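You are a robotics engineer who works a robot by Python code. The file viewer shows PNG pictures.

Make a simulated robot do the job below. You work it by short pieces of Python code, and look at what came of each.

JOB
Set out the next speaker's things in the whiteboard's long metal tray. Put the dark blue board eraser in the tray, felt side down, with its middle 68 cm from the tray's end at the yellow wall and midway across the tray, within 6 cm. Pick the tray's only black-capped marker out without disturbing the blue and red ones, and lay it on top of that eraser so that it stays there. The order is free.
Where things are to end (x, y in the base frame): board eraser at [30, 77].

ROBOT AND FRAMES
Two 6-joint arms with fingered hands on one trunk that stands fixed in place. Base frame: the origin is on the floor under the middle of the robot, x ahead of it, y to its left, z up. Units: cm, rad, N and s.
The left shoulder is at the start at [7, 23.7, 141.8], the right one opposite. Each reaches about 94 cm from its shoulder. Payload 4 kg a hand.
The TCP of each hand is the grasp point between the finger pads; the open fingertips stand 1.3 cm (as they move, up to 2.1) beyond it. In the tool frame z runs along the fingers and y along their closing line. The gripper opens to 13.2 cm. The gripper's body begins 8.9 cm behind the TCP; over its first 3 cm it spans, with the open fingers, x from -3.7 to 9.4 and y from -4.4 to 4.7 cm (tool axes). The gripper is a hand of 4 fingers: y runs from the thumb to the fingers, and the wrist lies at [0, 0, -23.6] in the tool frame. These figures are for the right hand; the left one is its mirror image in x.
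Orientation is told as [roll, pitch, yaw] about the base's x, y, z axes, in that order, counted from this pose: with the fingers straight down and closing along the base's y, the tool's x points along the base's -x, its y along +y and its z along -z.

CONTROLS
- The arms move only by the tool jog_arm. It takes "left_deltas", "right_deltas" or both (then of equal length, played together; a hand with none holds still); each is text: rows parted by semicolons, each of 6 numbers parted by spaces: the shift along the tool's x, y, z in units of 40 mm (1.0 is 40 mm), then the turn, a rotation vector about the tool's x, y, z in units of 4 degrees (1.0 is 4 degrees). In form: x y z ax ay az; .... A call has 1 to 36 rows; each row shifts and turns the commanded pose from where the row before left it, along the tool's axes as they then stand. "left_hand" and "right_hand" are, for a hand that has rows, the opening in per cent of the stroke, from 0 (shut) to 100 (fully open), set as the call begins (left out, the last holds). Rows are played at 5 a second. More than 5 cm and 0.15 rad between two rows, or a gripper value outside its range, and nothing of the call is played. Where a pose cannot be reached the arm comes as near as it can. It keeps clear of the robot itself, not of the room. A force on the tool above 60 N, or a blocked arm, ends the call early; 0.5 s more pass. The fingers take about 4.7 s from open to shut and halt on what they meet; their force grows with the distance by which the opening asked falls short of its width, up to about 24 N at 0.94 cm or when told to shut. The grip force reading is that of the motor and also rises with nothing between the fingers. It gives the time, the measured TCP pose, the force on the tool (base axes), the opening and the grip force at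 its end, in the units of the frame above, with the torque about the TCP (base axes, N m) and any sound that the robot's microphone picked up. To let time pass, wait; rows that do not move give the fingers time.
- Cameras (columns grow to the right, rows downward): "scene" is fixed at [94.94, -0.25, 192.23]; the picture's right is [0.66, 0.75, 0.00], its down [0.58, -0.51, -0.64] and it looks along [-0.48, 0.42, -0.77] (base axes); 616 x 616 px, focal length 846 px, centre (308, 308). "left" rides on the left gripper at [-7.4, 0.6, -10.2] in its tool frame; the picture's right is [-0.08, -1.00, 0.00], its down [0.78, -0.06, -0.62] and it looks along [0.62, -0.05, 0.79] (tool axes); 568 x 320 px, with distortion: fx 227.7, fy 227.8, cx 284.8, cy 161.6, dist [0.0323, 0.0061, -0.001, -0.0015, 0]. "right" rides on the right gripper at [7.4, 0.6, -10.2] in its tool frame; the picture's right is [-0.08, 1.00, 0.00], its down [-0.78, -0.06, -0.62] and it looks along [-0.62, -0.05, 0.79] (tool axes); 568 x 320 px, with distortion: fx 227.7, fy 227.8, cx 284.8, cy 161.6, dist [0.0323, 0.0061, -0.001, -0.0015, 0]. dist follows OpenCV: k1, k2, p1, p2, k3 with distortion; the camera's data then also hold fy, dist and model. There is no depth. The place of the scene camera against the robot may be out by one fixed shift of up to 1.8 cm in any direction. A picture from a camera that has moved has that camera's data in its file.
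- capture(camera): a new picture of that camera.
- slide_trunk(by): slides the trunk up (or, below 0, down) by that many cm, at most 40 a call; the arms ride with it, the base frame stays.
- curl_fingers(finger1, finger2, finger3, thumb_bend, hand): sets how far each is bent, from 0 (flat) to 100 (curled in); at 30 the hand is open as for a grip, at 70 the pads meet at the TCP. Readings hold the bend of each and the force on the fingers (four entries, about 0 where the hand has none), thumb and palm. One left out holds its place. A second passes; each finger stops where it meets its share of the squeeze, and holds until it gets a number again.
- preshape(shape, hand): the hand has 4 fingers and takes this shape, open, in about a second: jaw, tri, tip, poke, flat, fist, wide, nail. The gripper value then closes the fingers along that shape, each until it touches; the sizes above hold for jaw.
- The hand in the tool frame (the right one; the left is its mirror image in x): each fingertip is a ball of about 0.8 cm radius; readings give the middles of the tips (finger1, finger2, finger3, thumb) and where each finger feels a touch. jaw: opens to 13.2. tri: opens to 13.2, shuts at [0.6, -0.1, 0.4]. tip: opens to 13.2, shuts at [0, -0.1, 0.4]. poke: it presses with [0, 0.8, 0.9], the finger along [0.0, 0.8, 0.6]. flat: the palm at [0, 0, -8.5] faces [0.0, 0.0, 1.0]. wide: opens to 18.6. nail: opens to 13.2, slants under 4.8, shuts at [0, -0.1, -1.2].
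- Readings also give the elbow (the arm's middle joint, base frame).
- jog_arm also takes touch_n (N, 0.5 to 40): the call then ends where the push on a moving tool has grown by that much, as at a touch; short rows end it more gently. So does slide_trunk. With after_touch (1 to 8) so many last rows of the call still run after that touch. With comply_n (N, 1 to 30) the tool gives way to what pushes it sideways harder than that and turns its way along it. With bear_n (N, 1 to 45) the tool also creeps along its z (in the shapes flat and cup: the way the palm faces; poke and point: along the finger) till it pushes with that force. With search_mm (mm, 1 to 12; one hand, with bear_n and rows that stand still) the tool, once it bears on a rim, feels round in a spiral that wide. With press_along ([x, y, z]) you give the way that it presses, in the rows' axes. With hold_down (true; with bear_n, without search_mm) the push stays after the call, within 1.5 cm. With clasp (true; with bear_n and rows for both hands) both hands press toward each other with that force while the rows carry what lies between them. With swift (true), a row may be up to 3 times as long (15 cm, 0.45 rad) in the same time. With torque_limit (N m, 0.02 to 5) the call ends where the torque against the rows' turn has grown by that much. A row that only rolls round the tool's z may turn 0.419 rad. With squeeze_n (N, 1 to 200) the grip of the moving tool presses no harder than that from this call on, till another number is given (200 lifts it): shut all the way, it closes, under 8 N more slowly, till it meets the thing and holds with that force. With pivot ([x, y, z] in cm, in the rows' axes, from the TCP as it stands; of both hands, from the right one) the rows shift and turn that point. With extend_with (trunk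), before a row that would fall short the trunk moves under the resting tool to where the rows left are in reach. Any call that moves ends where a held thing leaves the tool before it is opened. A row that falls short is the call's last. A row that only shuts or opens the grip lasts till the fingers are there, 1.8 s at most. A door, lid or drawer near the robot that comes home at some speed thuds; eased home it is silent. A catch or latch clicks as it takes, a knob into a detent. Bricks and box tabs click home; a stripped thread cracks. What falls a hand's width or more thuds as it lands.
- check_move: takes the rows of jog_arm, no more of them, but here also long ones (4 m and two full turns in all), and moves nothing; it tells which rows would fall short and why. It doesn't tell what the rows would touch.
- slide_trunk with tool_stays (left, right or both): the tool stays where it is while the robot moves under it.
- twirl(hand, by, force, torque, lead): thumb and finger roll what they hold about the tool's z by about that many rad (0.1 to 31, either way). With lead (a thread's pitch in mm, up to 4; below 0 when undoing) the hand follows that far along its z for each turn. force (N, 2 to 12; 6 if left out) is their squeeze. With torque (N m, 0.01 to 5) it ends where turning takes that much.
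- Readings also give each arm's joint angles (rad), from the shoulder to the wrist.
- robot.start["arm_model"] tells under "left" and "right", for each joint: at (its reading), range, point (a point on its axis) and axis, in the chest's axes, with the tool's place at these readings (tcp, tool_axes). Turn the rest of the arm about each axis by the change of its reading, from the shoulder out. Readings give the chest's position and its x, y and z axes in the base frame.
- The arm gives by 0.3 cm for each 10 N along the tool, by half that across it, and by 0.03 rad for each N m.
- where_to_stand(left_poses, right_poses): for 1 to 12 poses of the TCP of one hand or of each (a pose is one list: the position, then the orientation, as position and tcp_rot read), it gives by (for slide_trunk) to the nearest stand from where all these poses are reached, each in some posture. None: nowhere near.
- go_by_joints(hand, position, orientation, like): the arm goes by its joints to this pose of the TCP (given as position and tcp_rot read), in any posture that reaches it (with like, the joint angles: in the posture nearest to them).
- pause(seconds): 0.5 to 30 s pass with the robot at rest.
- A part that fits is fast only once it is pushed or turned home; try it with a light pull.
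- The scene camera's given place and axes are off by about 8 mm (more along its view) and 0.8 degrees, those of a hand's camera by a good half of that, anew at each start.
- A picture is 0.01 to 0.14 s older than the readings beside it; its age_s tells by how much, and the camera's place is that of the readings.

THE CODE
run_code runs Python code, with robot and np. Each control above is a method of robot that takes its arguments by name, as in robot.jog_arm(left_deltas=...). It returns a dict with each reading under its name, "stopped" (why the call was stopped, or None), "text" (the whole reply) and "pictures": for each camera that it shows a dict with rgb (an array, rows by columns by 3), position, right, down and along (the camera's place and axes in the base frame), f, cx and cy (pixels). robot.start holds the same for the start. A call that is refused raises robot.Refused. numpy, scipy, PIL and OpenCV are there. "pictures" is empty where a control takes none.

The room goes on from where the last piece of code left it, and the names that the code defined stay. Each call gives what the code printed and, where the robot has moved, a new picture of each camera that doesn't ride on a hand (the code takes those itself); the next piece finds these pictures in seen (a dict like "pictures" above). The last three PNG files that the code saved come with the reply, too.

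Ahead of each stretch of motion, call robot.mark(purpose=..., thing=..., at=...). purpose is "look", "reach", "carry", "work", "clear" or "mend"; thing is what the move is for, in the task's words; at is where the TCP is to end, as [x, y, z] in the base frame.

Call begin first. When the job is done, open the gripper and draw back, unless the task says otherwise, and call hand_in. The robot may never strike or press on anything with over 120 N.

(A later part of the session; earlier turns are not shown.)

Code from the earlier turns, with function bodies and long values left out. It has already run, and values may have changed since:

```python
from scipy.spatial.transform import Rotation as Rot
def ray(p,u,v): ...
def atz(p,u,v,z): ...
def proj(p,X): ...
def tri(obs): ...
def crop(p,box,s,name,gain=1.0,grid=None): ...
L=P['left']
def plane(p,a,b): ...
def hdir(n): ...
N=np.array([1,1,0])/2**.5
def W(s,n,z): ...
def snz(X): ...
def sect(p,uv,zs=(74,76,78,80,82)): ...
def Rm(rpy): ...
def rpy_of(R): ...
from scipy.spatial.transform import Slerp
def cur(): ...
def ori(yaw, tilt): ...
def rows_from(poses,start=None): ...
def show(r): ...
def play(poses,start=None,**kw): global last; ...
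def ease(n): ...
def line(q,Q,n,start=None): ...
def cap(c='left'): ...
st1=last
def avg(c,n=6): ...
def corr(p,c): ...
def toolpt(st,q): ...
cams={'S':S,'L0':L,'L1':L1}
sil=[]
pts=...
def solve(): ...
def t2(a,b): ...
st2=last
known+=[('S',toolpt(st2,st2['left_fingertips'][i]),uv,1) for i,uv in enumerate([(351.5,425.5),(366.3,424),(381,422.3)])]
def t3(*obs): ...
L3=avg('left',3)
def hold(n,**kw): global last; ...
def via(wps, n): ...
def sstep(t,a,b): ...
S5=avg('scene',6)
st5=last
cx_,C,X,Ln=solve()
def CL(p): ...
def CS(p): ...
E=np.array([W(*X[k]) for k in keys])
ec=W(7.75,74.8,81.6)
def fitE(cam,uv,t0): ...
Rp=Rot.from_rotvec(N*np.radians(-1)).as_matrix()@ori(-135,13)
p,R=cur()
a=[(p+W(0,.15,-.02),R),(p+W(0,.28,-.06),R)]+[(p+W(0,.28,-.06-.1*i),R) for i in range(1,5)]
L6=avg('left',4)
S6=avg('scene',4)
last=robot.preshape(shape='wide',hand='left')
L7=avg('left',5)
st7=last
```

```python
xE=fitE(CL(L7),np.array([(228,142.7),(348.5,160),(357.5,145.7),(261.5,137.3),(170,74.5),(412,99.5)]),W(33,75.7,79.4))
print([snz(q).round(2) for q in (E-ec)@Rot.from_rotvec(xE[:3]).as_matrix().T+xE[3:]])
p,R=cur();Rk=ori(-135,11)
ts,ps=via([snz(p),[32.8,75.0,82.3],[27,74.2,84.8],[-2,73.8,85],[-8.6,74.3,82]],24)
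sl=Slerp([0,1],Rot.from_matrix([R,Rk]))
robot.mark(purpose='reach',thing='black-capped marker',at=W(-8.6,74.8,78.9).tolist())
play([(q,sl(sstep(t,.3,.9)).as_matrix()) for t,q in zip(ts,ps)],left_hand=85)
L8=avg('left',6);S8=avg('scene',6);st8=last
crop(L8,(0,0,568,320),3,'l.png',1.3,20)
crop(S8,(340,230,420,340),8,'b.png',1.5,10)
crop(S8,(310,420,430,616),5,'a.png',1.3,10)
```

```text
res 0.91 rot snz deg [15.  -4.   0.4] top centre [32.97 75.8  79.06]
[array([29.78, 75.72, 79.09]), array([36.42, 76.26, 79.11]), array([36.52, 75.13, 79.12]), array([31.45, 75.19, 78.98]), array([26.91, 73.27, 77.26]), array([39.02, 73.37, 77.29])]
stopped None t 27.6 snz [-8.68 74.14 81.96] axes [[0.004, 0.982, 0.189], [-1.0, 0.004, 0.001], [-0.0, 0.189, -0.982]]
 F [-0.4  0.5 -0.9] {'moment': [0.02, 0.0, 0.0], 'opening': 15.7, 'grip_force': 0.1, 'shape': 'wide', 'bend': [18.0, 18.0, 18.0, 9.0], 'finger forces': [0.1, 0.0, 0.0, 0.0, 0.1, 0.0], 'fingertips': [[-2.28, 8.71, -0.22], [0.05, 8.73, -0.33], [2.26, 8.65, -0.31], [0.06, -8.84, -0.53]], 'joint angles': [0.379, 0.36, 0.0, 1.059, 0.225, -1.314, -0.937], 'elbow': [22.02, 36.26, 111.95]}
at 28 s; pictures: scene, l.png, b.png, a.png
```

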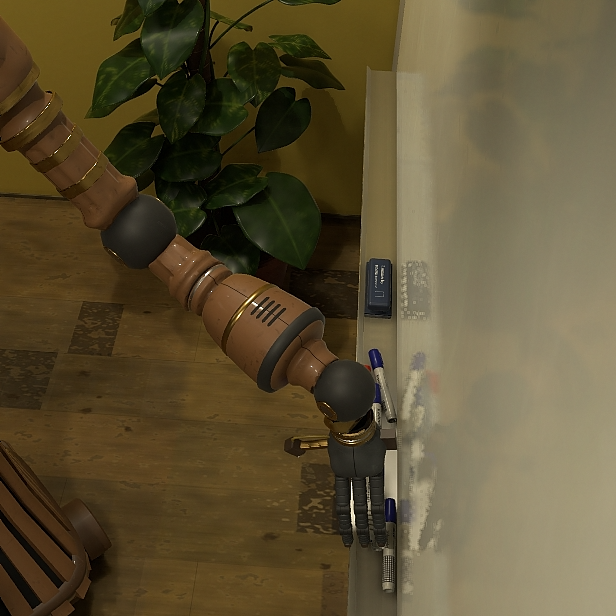

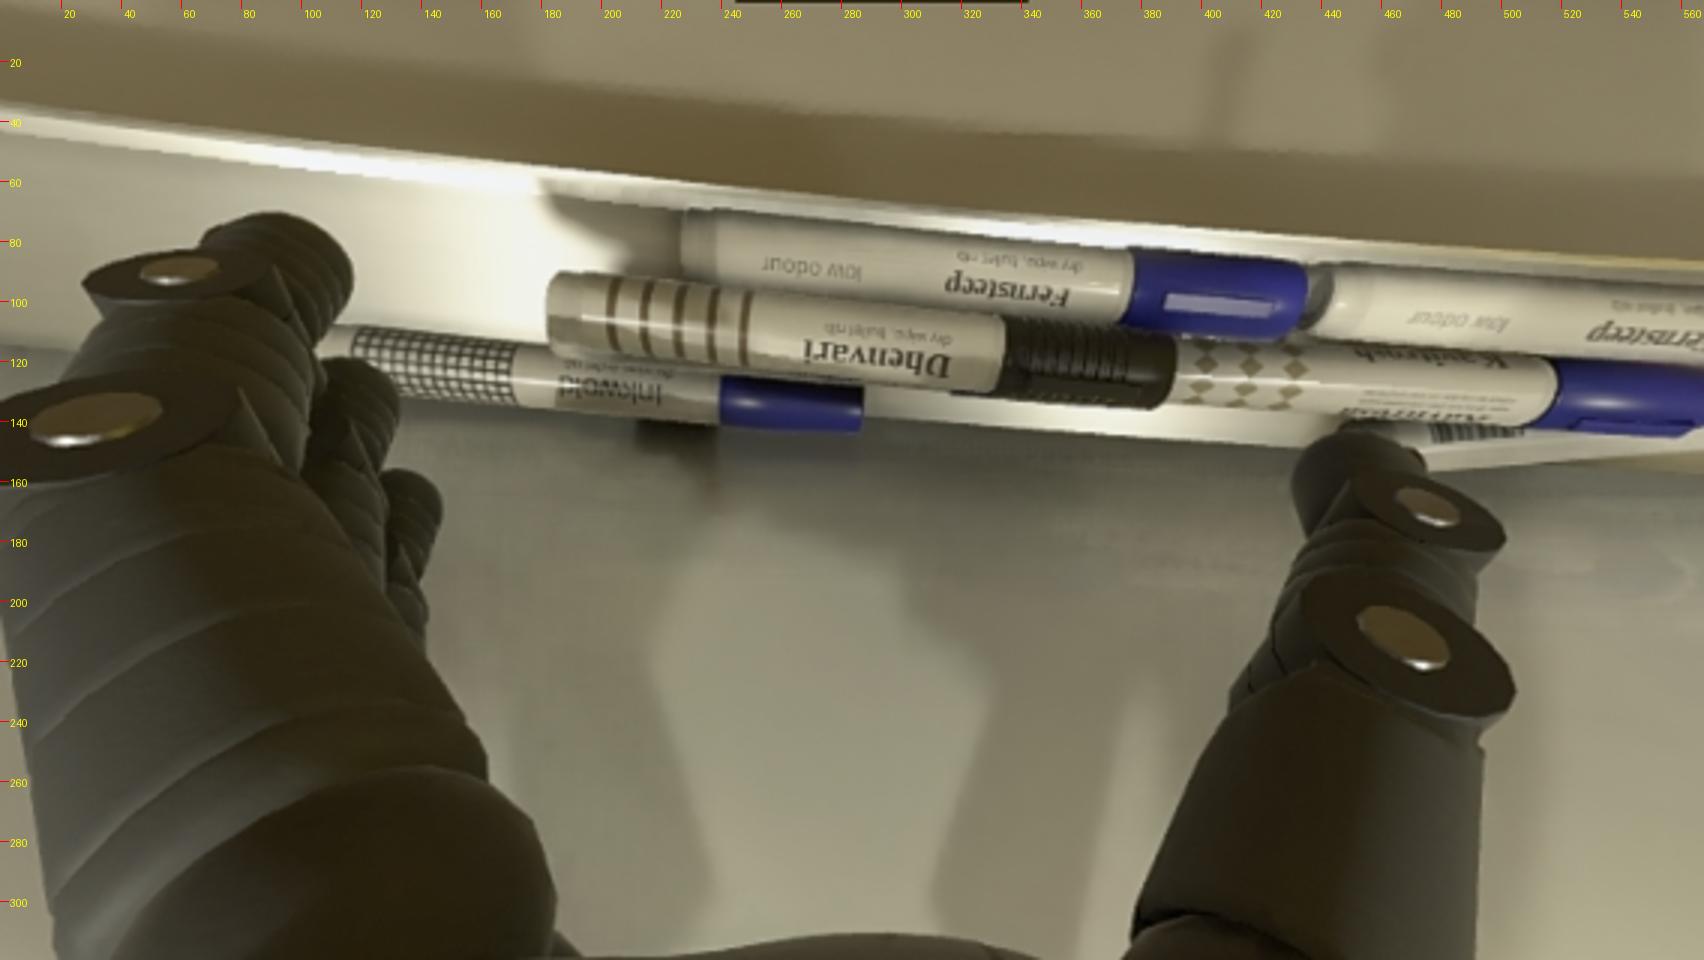

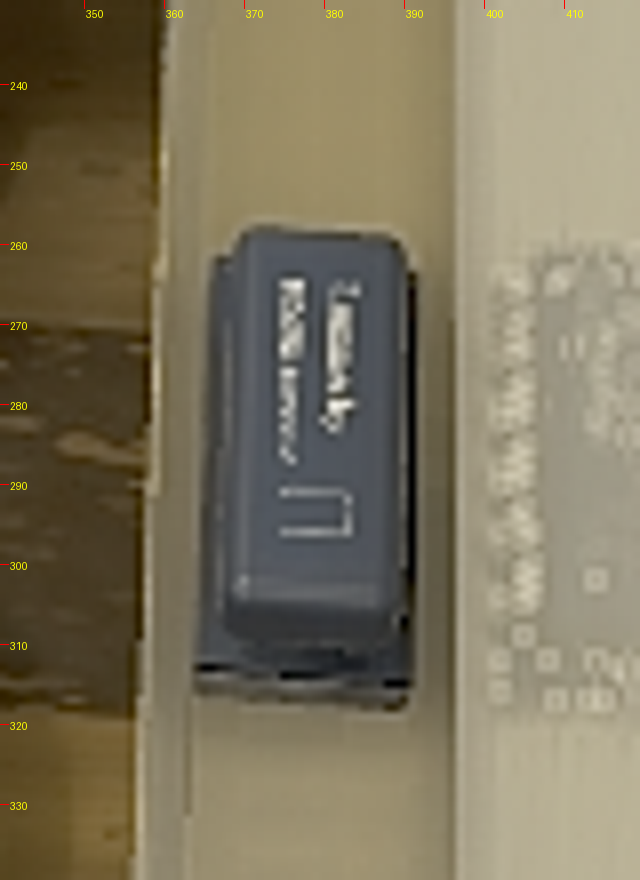

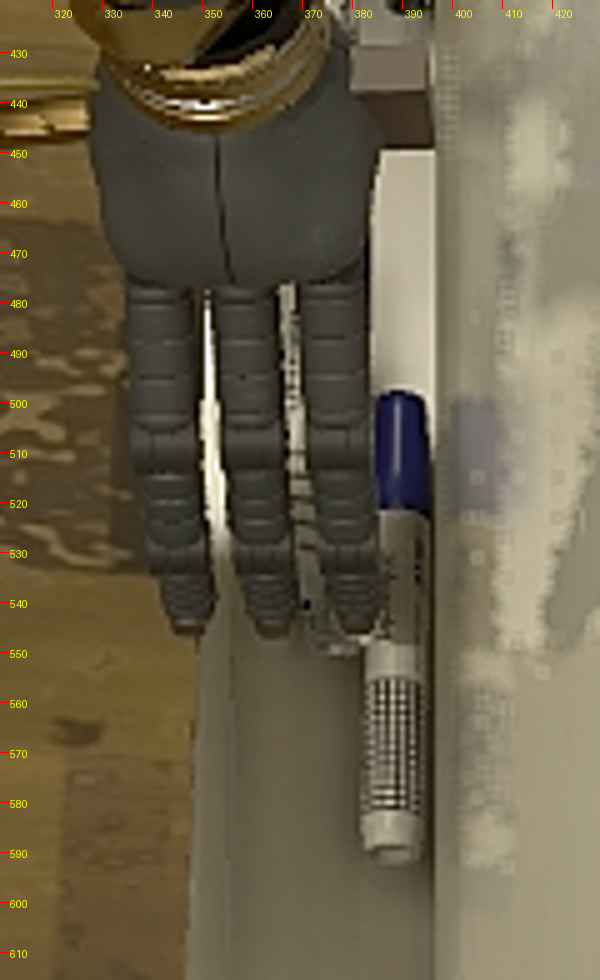

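```python
crop(L8,(170,70,410,150),7,'a.png',1.7,10)
c8=CL(L8)
print(proj(c8,W(*X['kb'])),proj(c8,W(*X['ktail'])),proj(c8,W(*X['fb'])))
for q in st8['left_fingertips']:print(proj(CS(S8),toolpt(st8,q)),proj(c8,toolpt(st8,q)))
print(snz(atz(CS(S8),379,281,79.1)),atz(CS(S8),379,281,79.1))
def tooljoint(cam,st,uv,x):
    p=np.array(st['left_position']);R=Rm(st['left_tcp_rot']);o,d=ray(cam,*uv);o=R.T@(o-p);d=R.T@d;return (o+d*(x-o[0])/d[0]).round(2)
print('thumb',tooljoint(c8,st8,(475.5,168.5),-.85),tooljoint(c8,st8,(467.5,212),-1),tooljoint(C['L1'],st1,(439,156),-.85),tooljoint(C['L1'],st1,(449,204),-1))
print('finger',tooljoint(c8,st8,(59.5,89.5),-3.15),tooljoint(c8,st8,(32,139),-3.3),tooljoint(C['L1'],st1,(108,85),-3.15),tooljoint(C['L1'],st1,(81,129),-3.3))
crop(S5,(350,435,400,560),10,'b.png',1.5,10)
```

```text
[[332.78618096 117.38845083]] [[186.59124612 100.84859059]] [[373.61920073  94.12239655]]
[[348.18503708 540.39602187]] [[103.35344044  88.22861974]]
[[364.96055293 539.93752774]] [[120.71653145 134.01164567]]
[[381.10638052 539.21048671]] [[136.37998622 167.11601452]]
[[367.19631989 428.90157684]] [[450.24145168 159.67241293]]
[32.97819437 75.6728009  79.1       ] [30.1896458  76.82785553 79.1       ]
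thumb [-0.85 -8.38 -2.43] [-1.   -6.08 -5.25] [-0.85 -7.47 -1.29] [-1.   -5.92 -4.64]
finger [-3.15  8.33 -2.66] [-3.3   6.59 -5.82] [-3.15  7.17 -1.51] [-3.3   5.87 -4.9 ]
at 28 s; pictures: a.png, b.png
```

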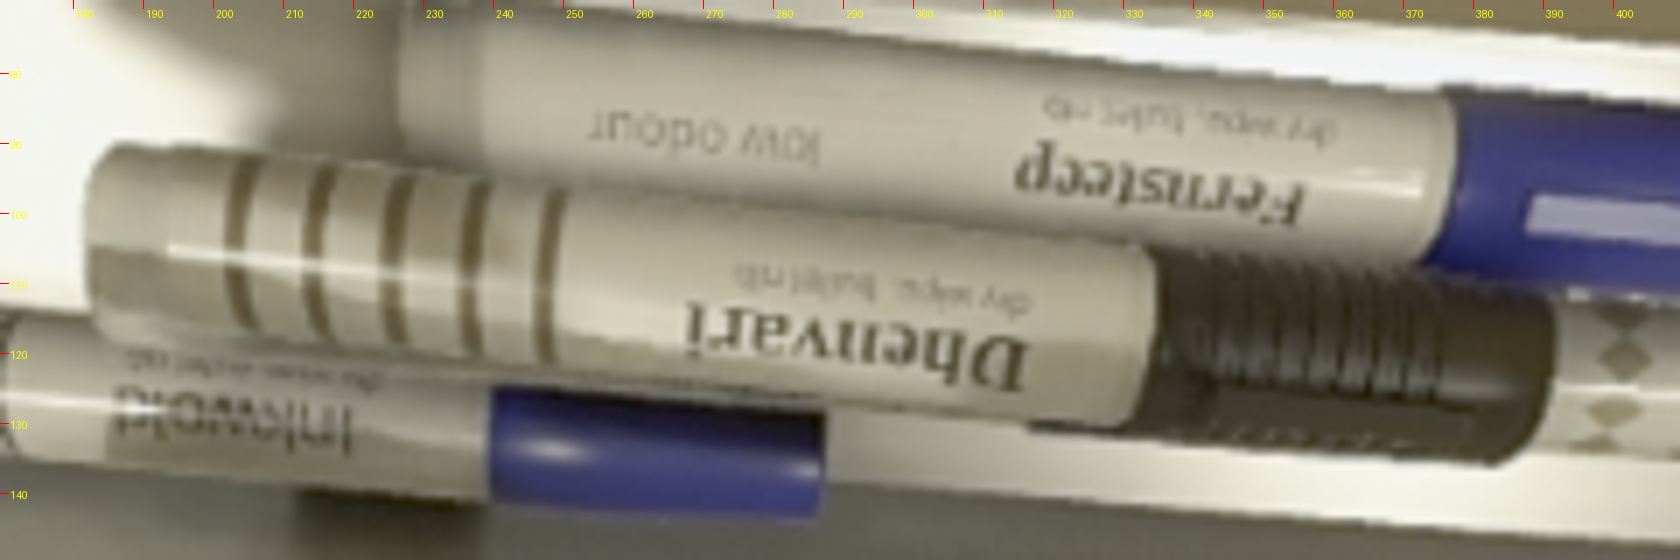

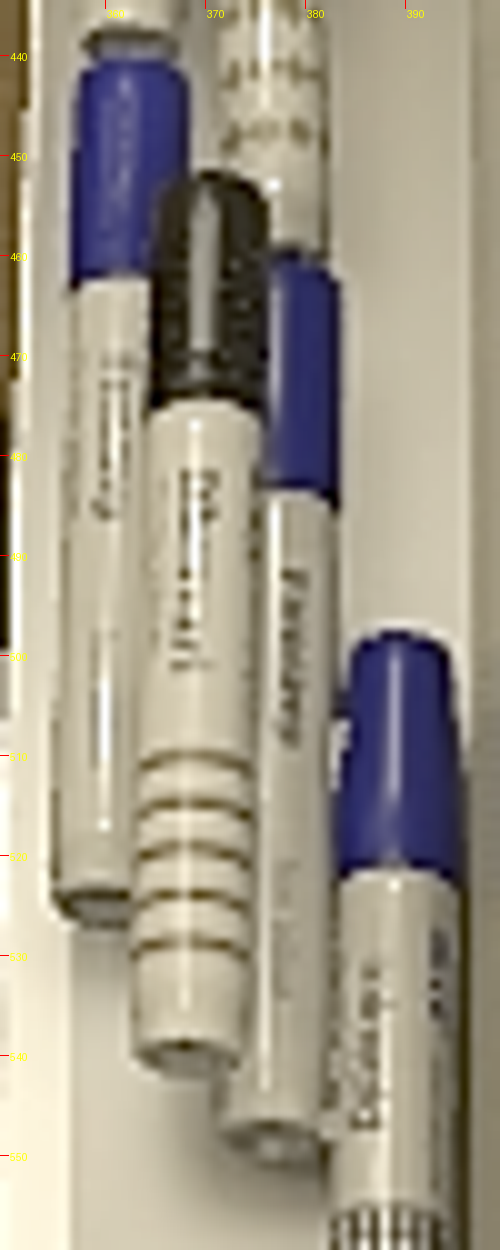

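```python
def nomcam(st):
    p=np.array(st['left_position']);R=Rm(st['left_tcp_rot']);q=dict(L)
    Rs=Rm(robot.start['left_tcp_rot'])
    q['position']=p+R@np.array([-7.4,.6,-10.2])
    for k in('right','down','along'):q[k]=R@Rs.T@L[k]
    return q
cams.update({'L0':nomcam(robot.start),'L1':nomcam(st1),'L2':nomcam(st2),'L5':nomcam(st5),'L8':nomcam(st8),'L7':nomcam(st7)})
for i,uvs in enumerate([[(92,70),(117.5,92)],[(116,118.5),(133,136)],[(133,155.5),(147.5,170)],[(450,143.5),(430,160)]]):
    for uv in uvs:sil.append(('L8',toolpt(st8,st8['left_fingertips'][i]),uv))
known+=[('S',toolpt(st8,st8['left_fingertips'][i]),uv,.7) for i,uv in enumerate([(347.2,540.5),(363.9,540.7),(380.7,540.7)])]
pts['kb'].append(('L8',331,117,1));pts['ktail'].append(('L8',185.5,103.5,1))
pts['ktip']=[('S',370.5,454,.7),('L1',202,59,1),('L8',386.5,123,1)]
pts['D']=[('S',369.5,482.8,.7),('L1',145.5,53.5,1),('L8',312.5,121.7,1)]
pts['logo2']=[('S',378.9,293.5,.6),('L7',228,142.7,1)];pts['B2']=[('S',376,265,.7),('L7',357.5,145.7,1)];pts['L2']=[('S',382.5,265.8,.7),('L7',348.5,160,1)]
cx_,C,X,Ln=solve()
p,R=cur()
for k in('ktail','kb','ktip'):print(k,(R.T@(W(*X[k])-p)).round(2))
```

```text
cost 27.011737945222524 201 [ 0.327  0.795  0.693  0.006  0.019 -0.013 -0.238  0.573  0.199  0.002
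  0.014 -0.     0.814  0.   ]
logo [ 4.71 74.83 81.32] [0.05 0.08 0.1 ]
L [11.36 75.34 81.96] [0.08 0.11 0.14]
B [11.49 74.25 81.67] [0.08 0.11 0.14]
bluetip [19.27 75.1  76.96] [0.07 0.07 0.1 ]
kb [-5.5  74.97 78.27] [0.06 0.07 0.12]
ktail [-15.3   74.94  78.02] [0.07 0.08 0.12]
itail [-21.84  77.83  76.81] [0.1  0.09 0.17]
fb [-2.78 73.77 76.98] [0.1  0.1  0.18]
redb [11.86 73.16 76.39] [0.16 0.25 0.46]
r_end [ 6.41 74.34 81.19] [0.06 0.1  0.13]
base1 [ 2.02 72.94 78.7 ] [0.06 0.08 0.13]
base2 [14.21 73.04 79.56] [0.18 0.21 0.31]
ktip [-1.66 74.97 78.47] [0.07 0.08 0.13]
D [-6.85 74.86 79.01] [0.06 0.07 0.12]
logo2 [30.05 75.8  79.22] [0.06 0.11 0.13]
B2 [36.78 75.19 79.27] [0.11 0.16 0.18]
L2 [36.67 76.36 79.28] [0.1  0.16 0.16]
back [79.18 76.2 ]
lip [72.19 77.15]
crease [73.26 76.58]
ktail [0.02 6.62 4.02]
kb [ 0.13 -3.18  3.78]
ktip [ 0.19 -7.02  3.58]
at 28 s; pictures: none, as the robot has not moved
```

```python
Rk=Rot.from_rotvec(N*np.radians(0.8)).as_matrix()@ori(-135,10)
r=play(line(W(-8.54,74.88,78.85),Rk,7),touch_n=2.5)
L9=avg('left',5);S9=avg('scene',5);st9=last
crop(L9,(0,0,568,320),3,'l.png',1.6,20)
crop(S9,(330,470,410,580),9,'a.png',1.4,10)
c9=CL(nomcam(st9));p,R=cur()
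for k in('ktail','kb','ktip'):print(k,(R.T@(W(*X[k])-p)).round(2),proj(c9,W(*X[k])))
```

```text
stopped None t 29.5 snz [-8.43 74.77 78.83] axes [[-0.01, 0.986, 0.168], [-1.0, -0.008, -0.012], [0.01, 0.168, -0.986]]
 F [-0.8  0.1  0.3] {'moment': [0.02, 0.02, 0.01], 'opening': 15.7, 'grip_force': 0.1, 'shape': 'wide', 'bend': [18.0, 18.0, 18.0, 9.0], 'finger forces': [0.0, 0.0, 0.0, 0.0, 0.0, 0.0], 'fingertips': [[-2.28, 8.71, -0.22], [0.05, 8.73, -0.33], [2.26, 8.65, -0.31], [0.06, -8.84, -0.53]], 'joint angles': [0.456, 0.34, 0.0, 0.853, 0.208, -1.206, -0.99], 'elbow': [24.69, 35.42, 112.93]}
ktail [0.1  6.88 0.75] [[160.70110828 128.41040428]]
kb [ 0.08 -2.92  0.62] [[336.37270676 141.67927279]]
ktip [ 0.08 -6.76  0.46] [[402.50412706 147.53237381]]
at 30 s; pictures: scene, l.png, a.png
```

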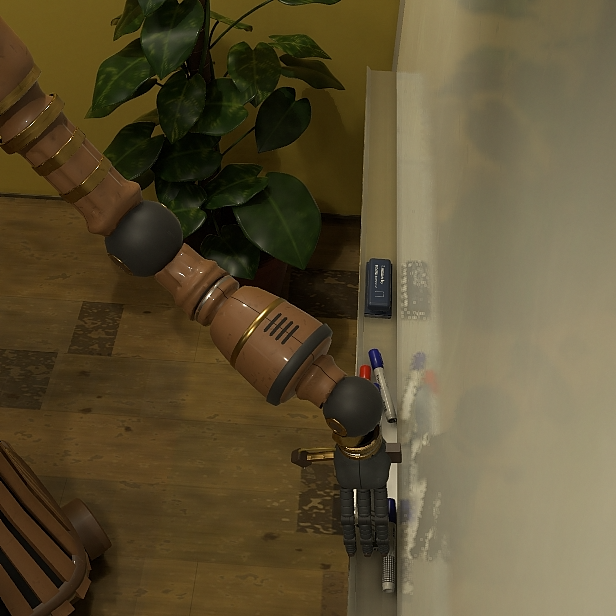

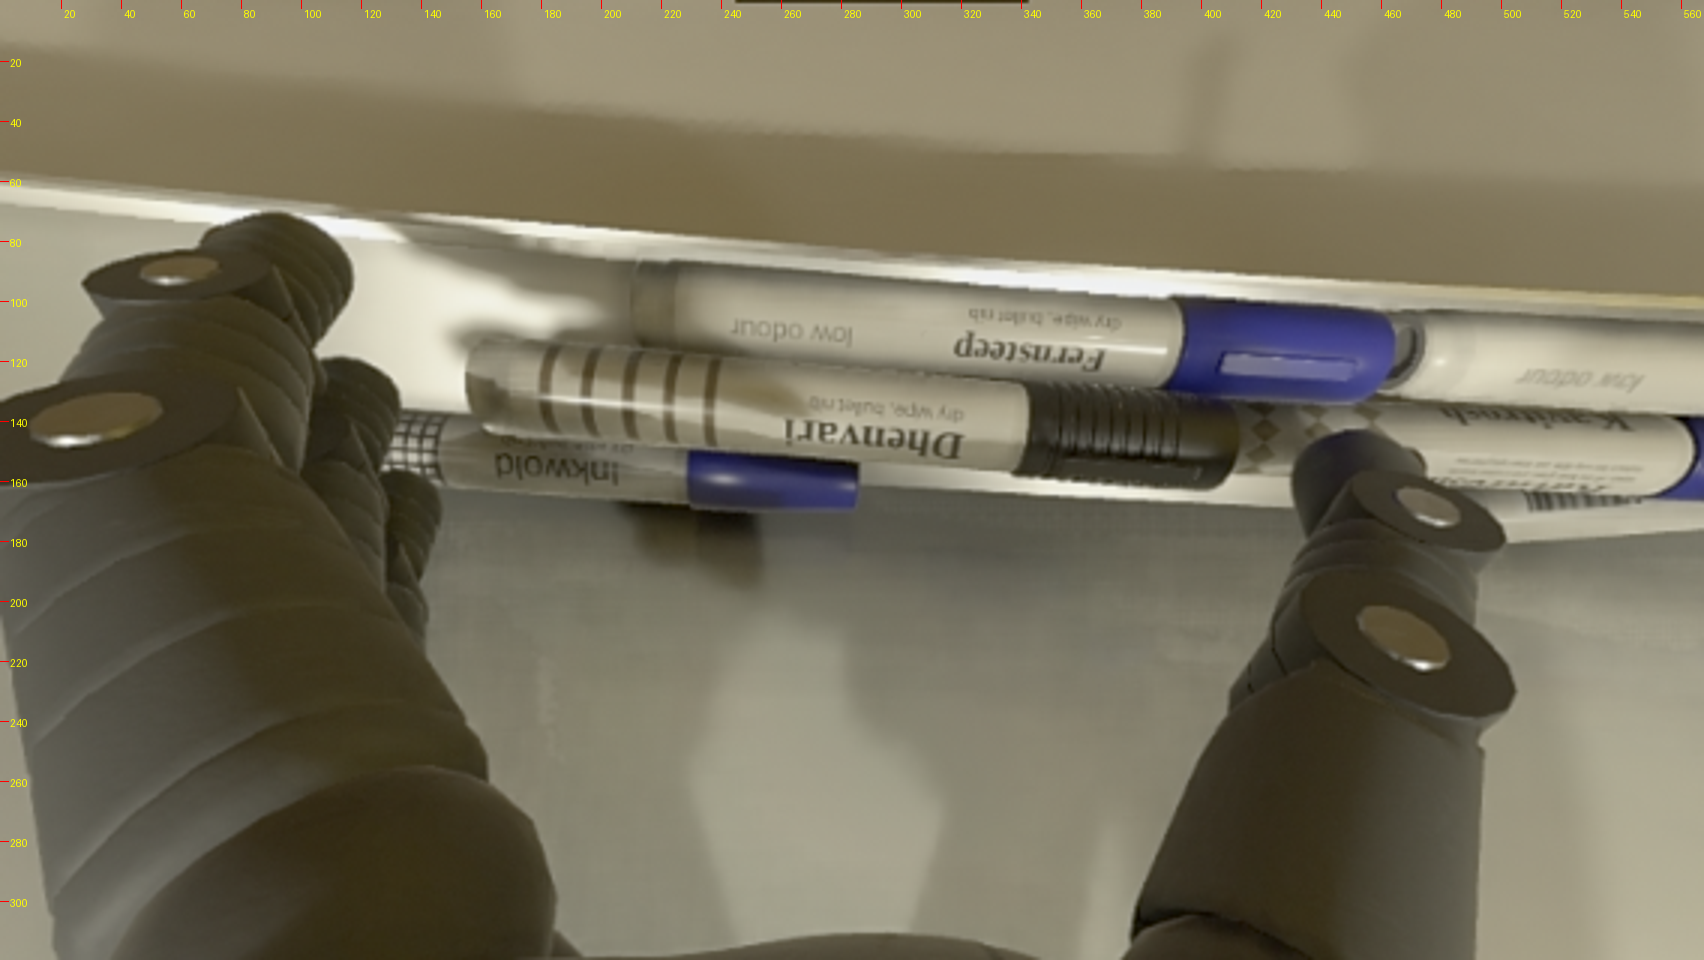

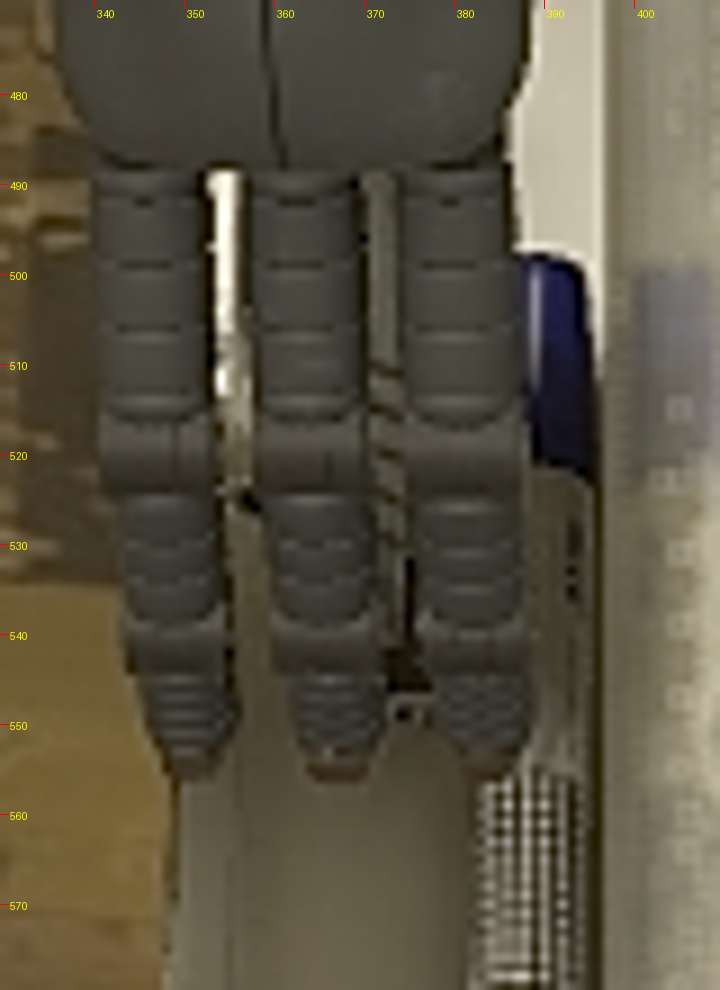

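```python
hold(2,left_hand=69,squeeze_n=5)
L10=avg('left',5);S10=avg('scene',5);st10=last
crop(L10,(0,0,568,320),3,'l.png',1.6,20)
crop(S10,(330,470,410,580),9,'a.png',1.4,10)
```

```text
stopped None t 31.4 snz [-8.38 74.78 78.85] axes [[-0.01, 0.986, 0.168], [-1.0, -0.008, -0.012], [0.01, 0.168, -0.986]]
 F [-1.1  1.1 -0.1] {'mean force': [0.02, 0.11, 0.69], 'moment': [0.0, -0.01, -0.02], 'opening': 12.8, 'grip_force': 0.1, 'shape': 'wide', 'bend': [31.0, 28.0, 31.0, 31.0], 'finger forces': [0.2, 3.0, 0.1, 0.0, 3.3, 0.0], 'fingertips': [[-2.25, 7.29, 0.45], [-0.01, 7.61, 0.22], [2.26, 7.21, 0.71], [0.0, -7.62, 0.14]], 'touch': [None, [0.05, 6.99, 0.06], None, [-0.03, -6.68, -0.2]], 'joint angles': [0.456, 0.34, 0.0, 0.853, 0.206, -1.208, -0.99], 'elbow': [24.64, 35.84, 112.85]}
at 31 s; pictures: scene, l.png, a.png
```

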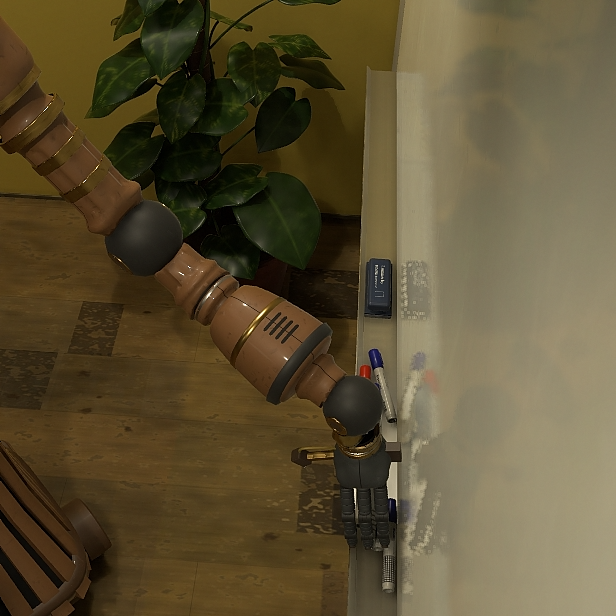

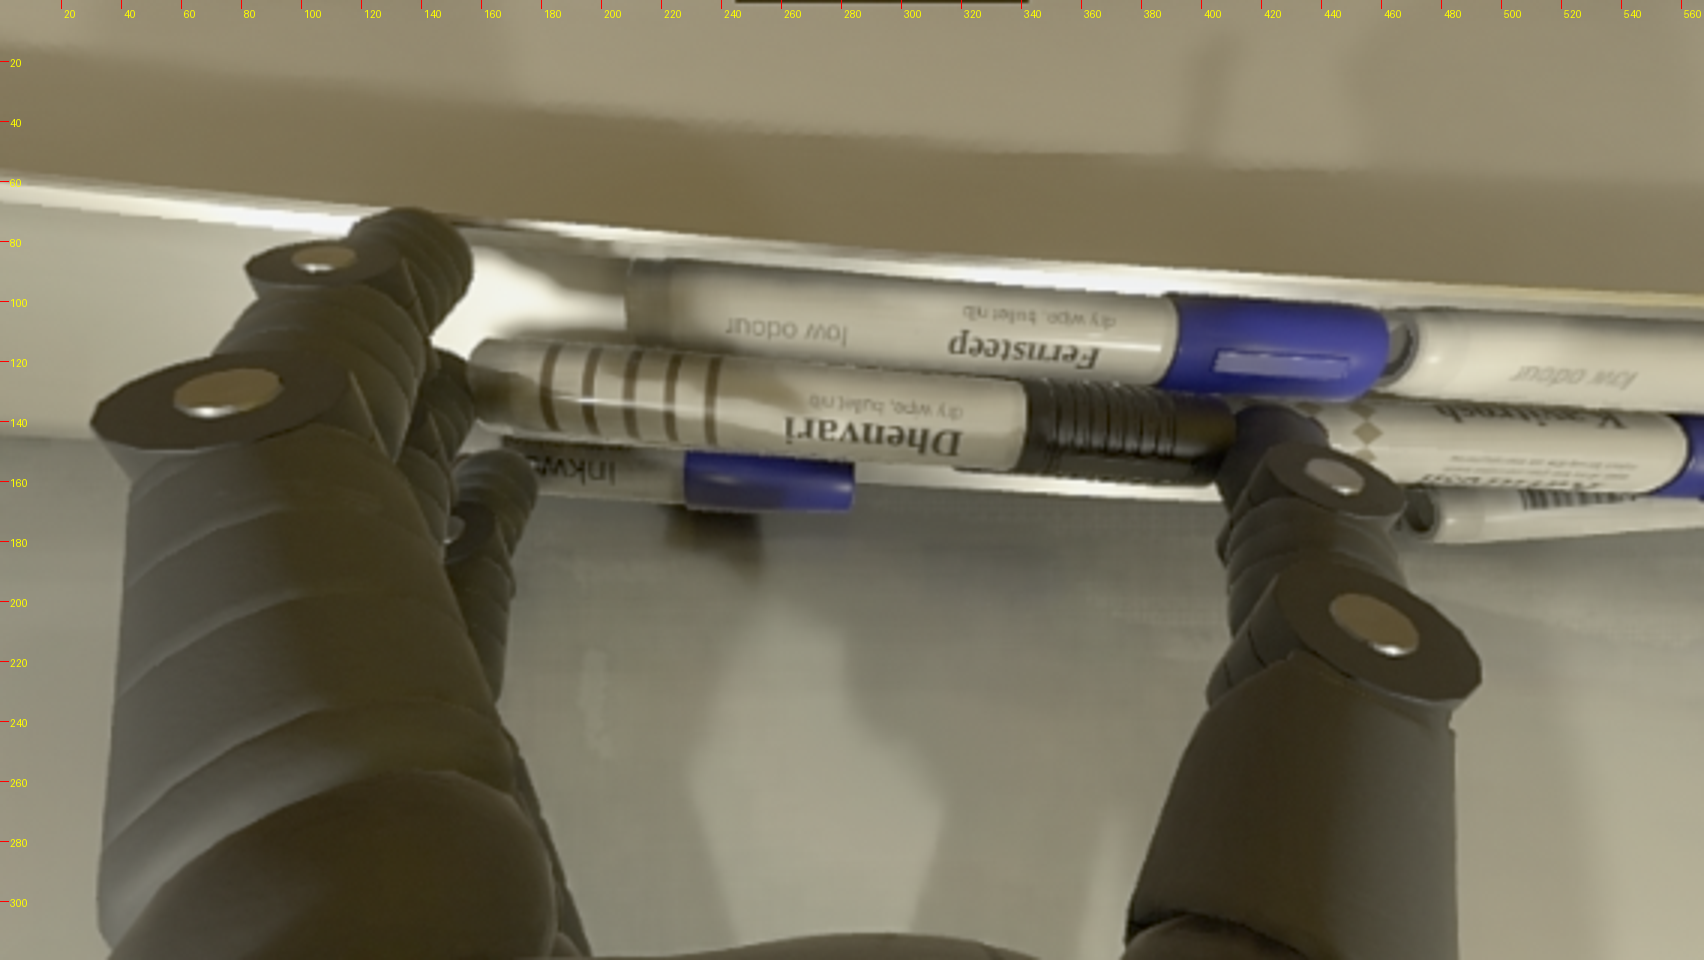

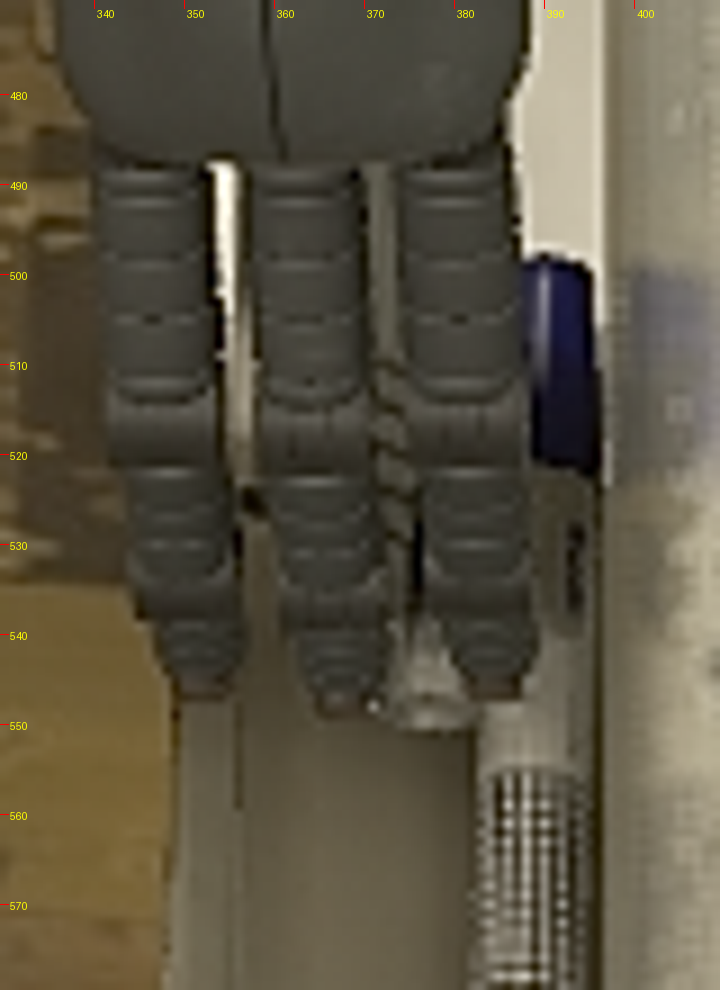

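```python
robot.mark(purpose='carry',thing='black-capped marker',at=W(33.2,75.6,80.8).tolist())
p,R=cur()
play(line(p+W(0,0,1.6),R,4))
ff=last['left_finger forces']
if ff[1]>1.5 and ff[4]>1.5 and not last['stopped']:
    p,R=cur();Rq=Rot.from_rotvec(N*np.radians(-0.6)).as_matrix()@ori(-135,12)
    ts,ps=via([snz(p),[-6.5,74.8,82.5],[2,74.9,83.5],[25,75.2,83.5],[33.1,75.55,82.0]],24)
    sl=Slerp([0,1],Rot.from_matrix([R,Rq]))
    play([(q,sl(sstep(t,.05,.6)).as_matrix()) for t,q in zip(ts,ps)])
L11=avg('left',5);S11=avg('scene',6);st11=last
crop(L11,(0,0,568,320),3,'l.png',1.6,20)
crop(S11,(335,230,425,340),9,'a.png',1.5,10)
crop(S11,(335,335,435,616),5,'b.png',1.2,10)
```

```text
stopped None t 32.7 snz [-8.52 75.   80.45] axes [[-0.01, 0.986, 0.168], [-1.0, -0.008, -0.012], [0.01, 0.168, -0.986]]
 F [ 0.4 -0.2 -0.3] {'moment': [0.0, 0.05, -0.02], 'opening': 12.81, 'grip_force': 0.0, 'shape': 'wide', 'bend': [31.0, 29.0, 31.0, 31.0], 'finger forces': [0.0, 7.7, 0.2, 0.0, 7.6, 0.0], 'fingertips': [[-2.36, 7.27, 0.48], [0.01, 7.44, 0.47], [2.26, 7.21, 0.71], [-0.01, -7.67, 0.34]], 'touch': [None, [0.0, 6.99, 0.08], None, [0.01, -6.76, -0.11]], 'joint angles': [0.438, 0.351, 0.0, 0.927, 0.215, -1.264, -0.979], 'elbow': [24.17, 35.68, 112.81]}
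stopped None t 38.0 snz [33.17 75.37 82.06] axes [[0.001, 0.978, 0.207], [-1.0, -0.0, 0.007], [-0.007, 0.207, -0.978]]
 F [ 0.  -0.1 -0.6] {'moment': [-0.01, 0.0, 0.01], 'opening': 12.84, 'grip_force': 0.0, 'shape': 'wide', 'bend': [31.0, 30.0, 31.0, 31.0], 'finger forces': [0.1, 20.4, 0.1, 0.0, 20.3, 0.0], 'fingertips': [[-2.36, 7.27, 0.48], [0.05, 7.45, 0.4], [2.26, 7.2, 0.56], [0.01, -7.44, 0.33]], 'touch': [None, [-0.01, 6.94, 0.25], None, [0.0, -6.78, -0.12]], 'joint angles': [-0.321, 1.049, 0.0, 0.984, 1.264, -0.812, -1.353], 'elbow': [4.34, 54.88, 123.84]}
at 38 s; pictures: scene, l.png, a.png, b.png
```

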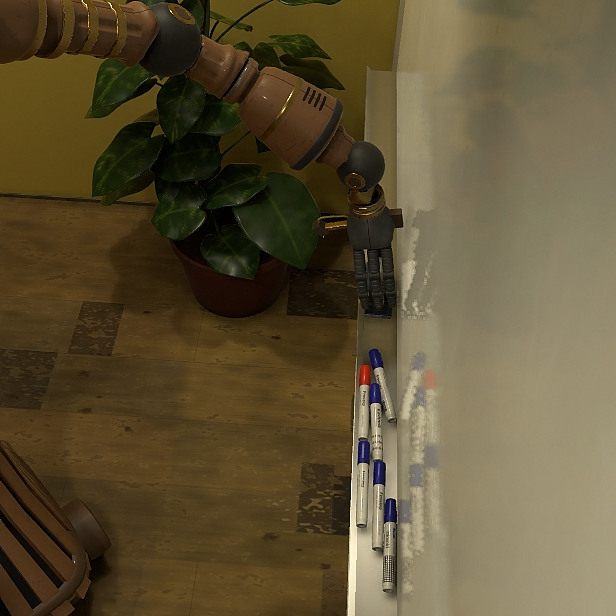

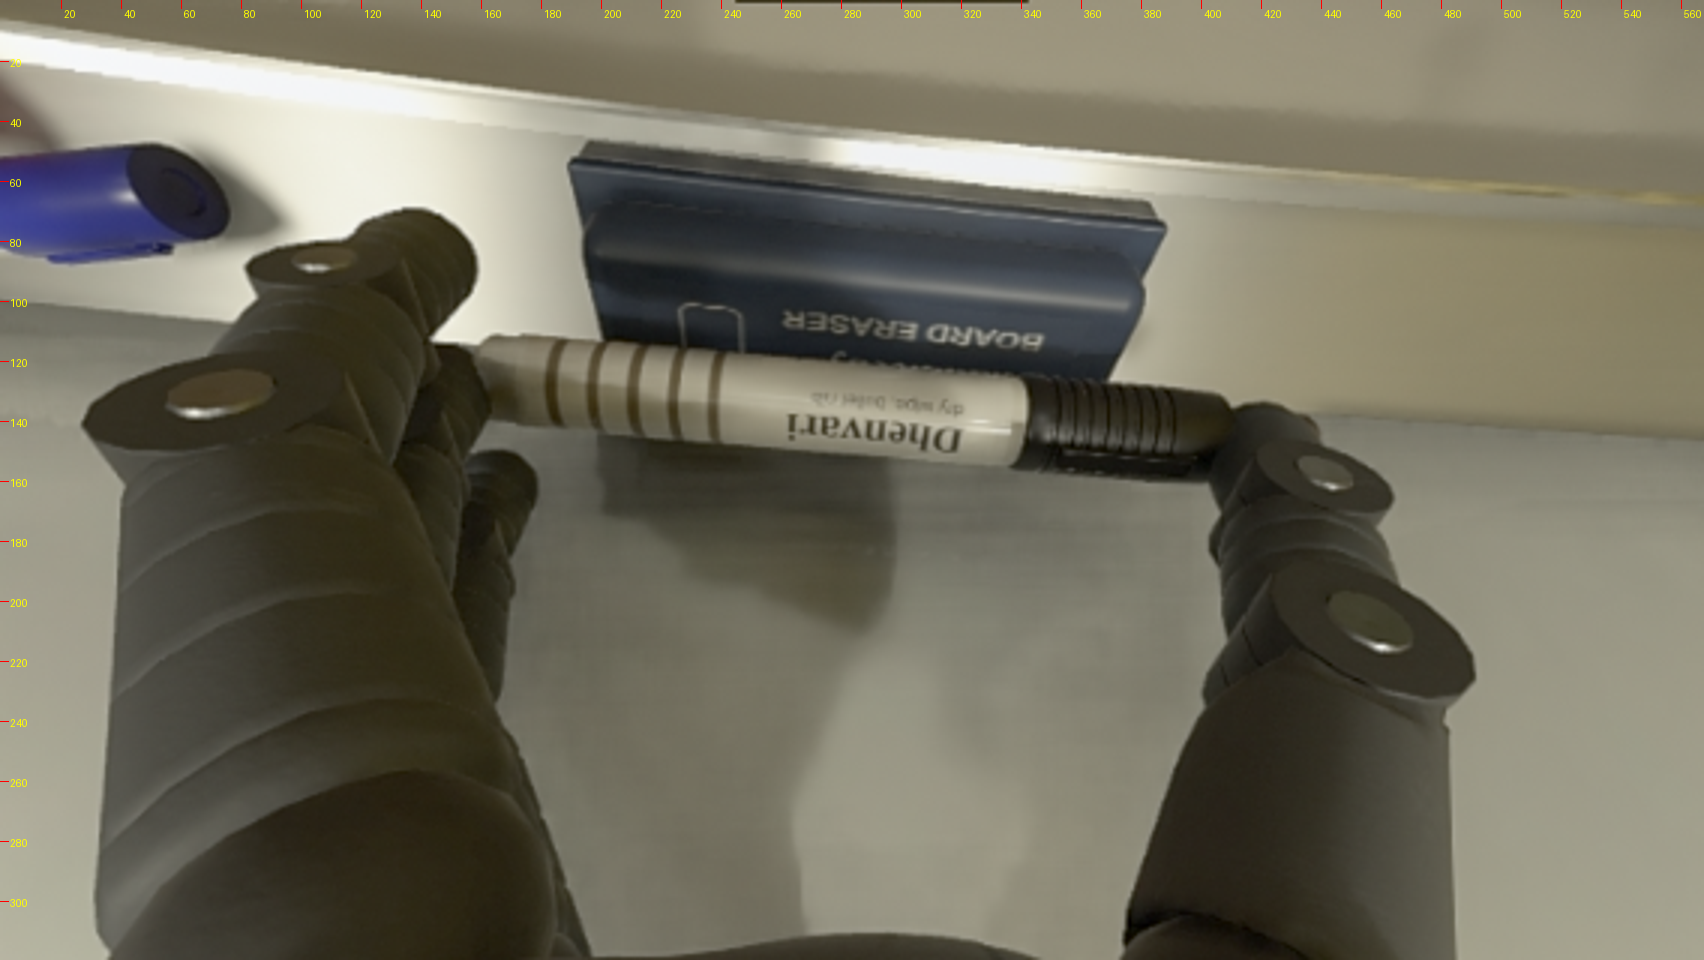

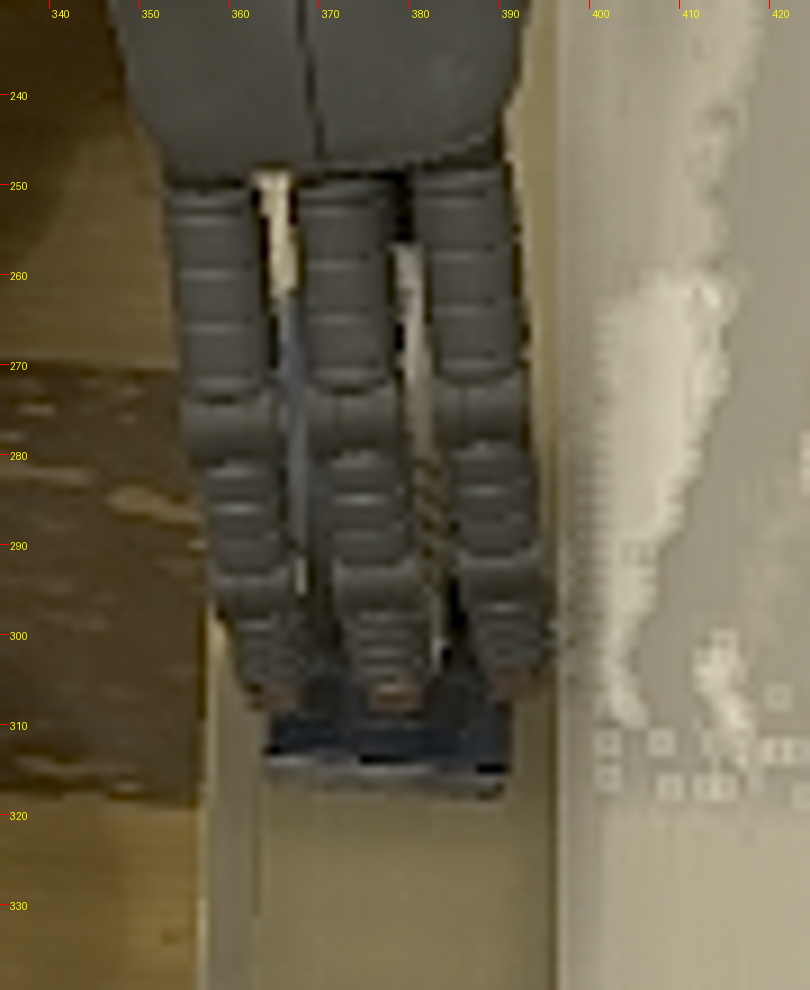

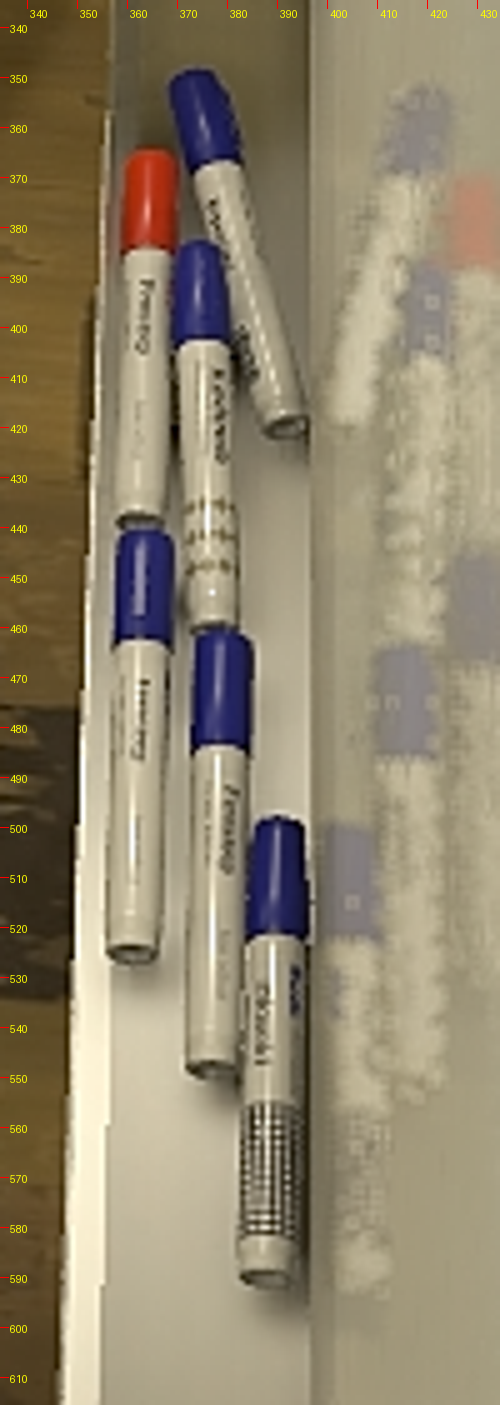

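```python
p,R=cur()
a=[(p+W(0,.07,-.3),R),(p+W(0,.14,-.6),R)]+[(p+W(0,.15,-.7-.09*i),R) for i in range(1,11)]
r=play(a,touch_n=1.5)
L12=avg('left',5);S12=avg('scene',6);st12=last
crop(L12,(0,0,568,320),3,'l.png',1.6,20)
crop(S12,(335,230,425,340),9,'a.png',1.5,10)
```

```text
stopped stopped in row 9 (left hand): the force on the tool changed by as much as was asked; the commanded pose now lies on the row's line, as far along as the tool got t 40.4 snz [33.02 75.53 81.05] axes [[0.002, 0.978, 0.208], [-1.0, 0.001, 0.005], [-0.005, 0.208, -0.978]]
 F [ 0.5 -0.6  0.6] {'moment': [-0.01, -0.02, 0.0], 'opening': 12.84, 'grip_force': 0.1, 'shape': 'wide', 'bend': [31.0, 30.0, 31.0, 31.0], 'finger forces': [0.0, 22.7, 0.1, 0.1, 22.8, 0.0], 'fingertips': [[-2.36, 7.27, 0.48], [0.05, 7.45, 0.4], [2.26, 7.2, 0.56], [0.01, -7.44, 0.33]], 'touch': [None, [0.02, 6.91, 0.26], None, [0.02, -6.89, -0.09]], 'joint angles': [-0.267, 1.009, 0.0, 0.932, 1.23, -0.819, -1.391], 'elbow': [5.07, 53.94, 122.43]}
at 40 s; pictures: scene, l.png, a.png
```

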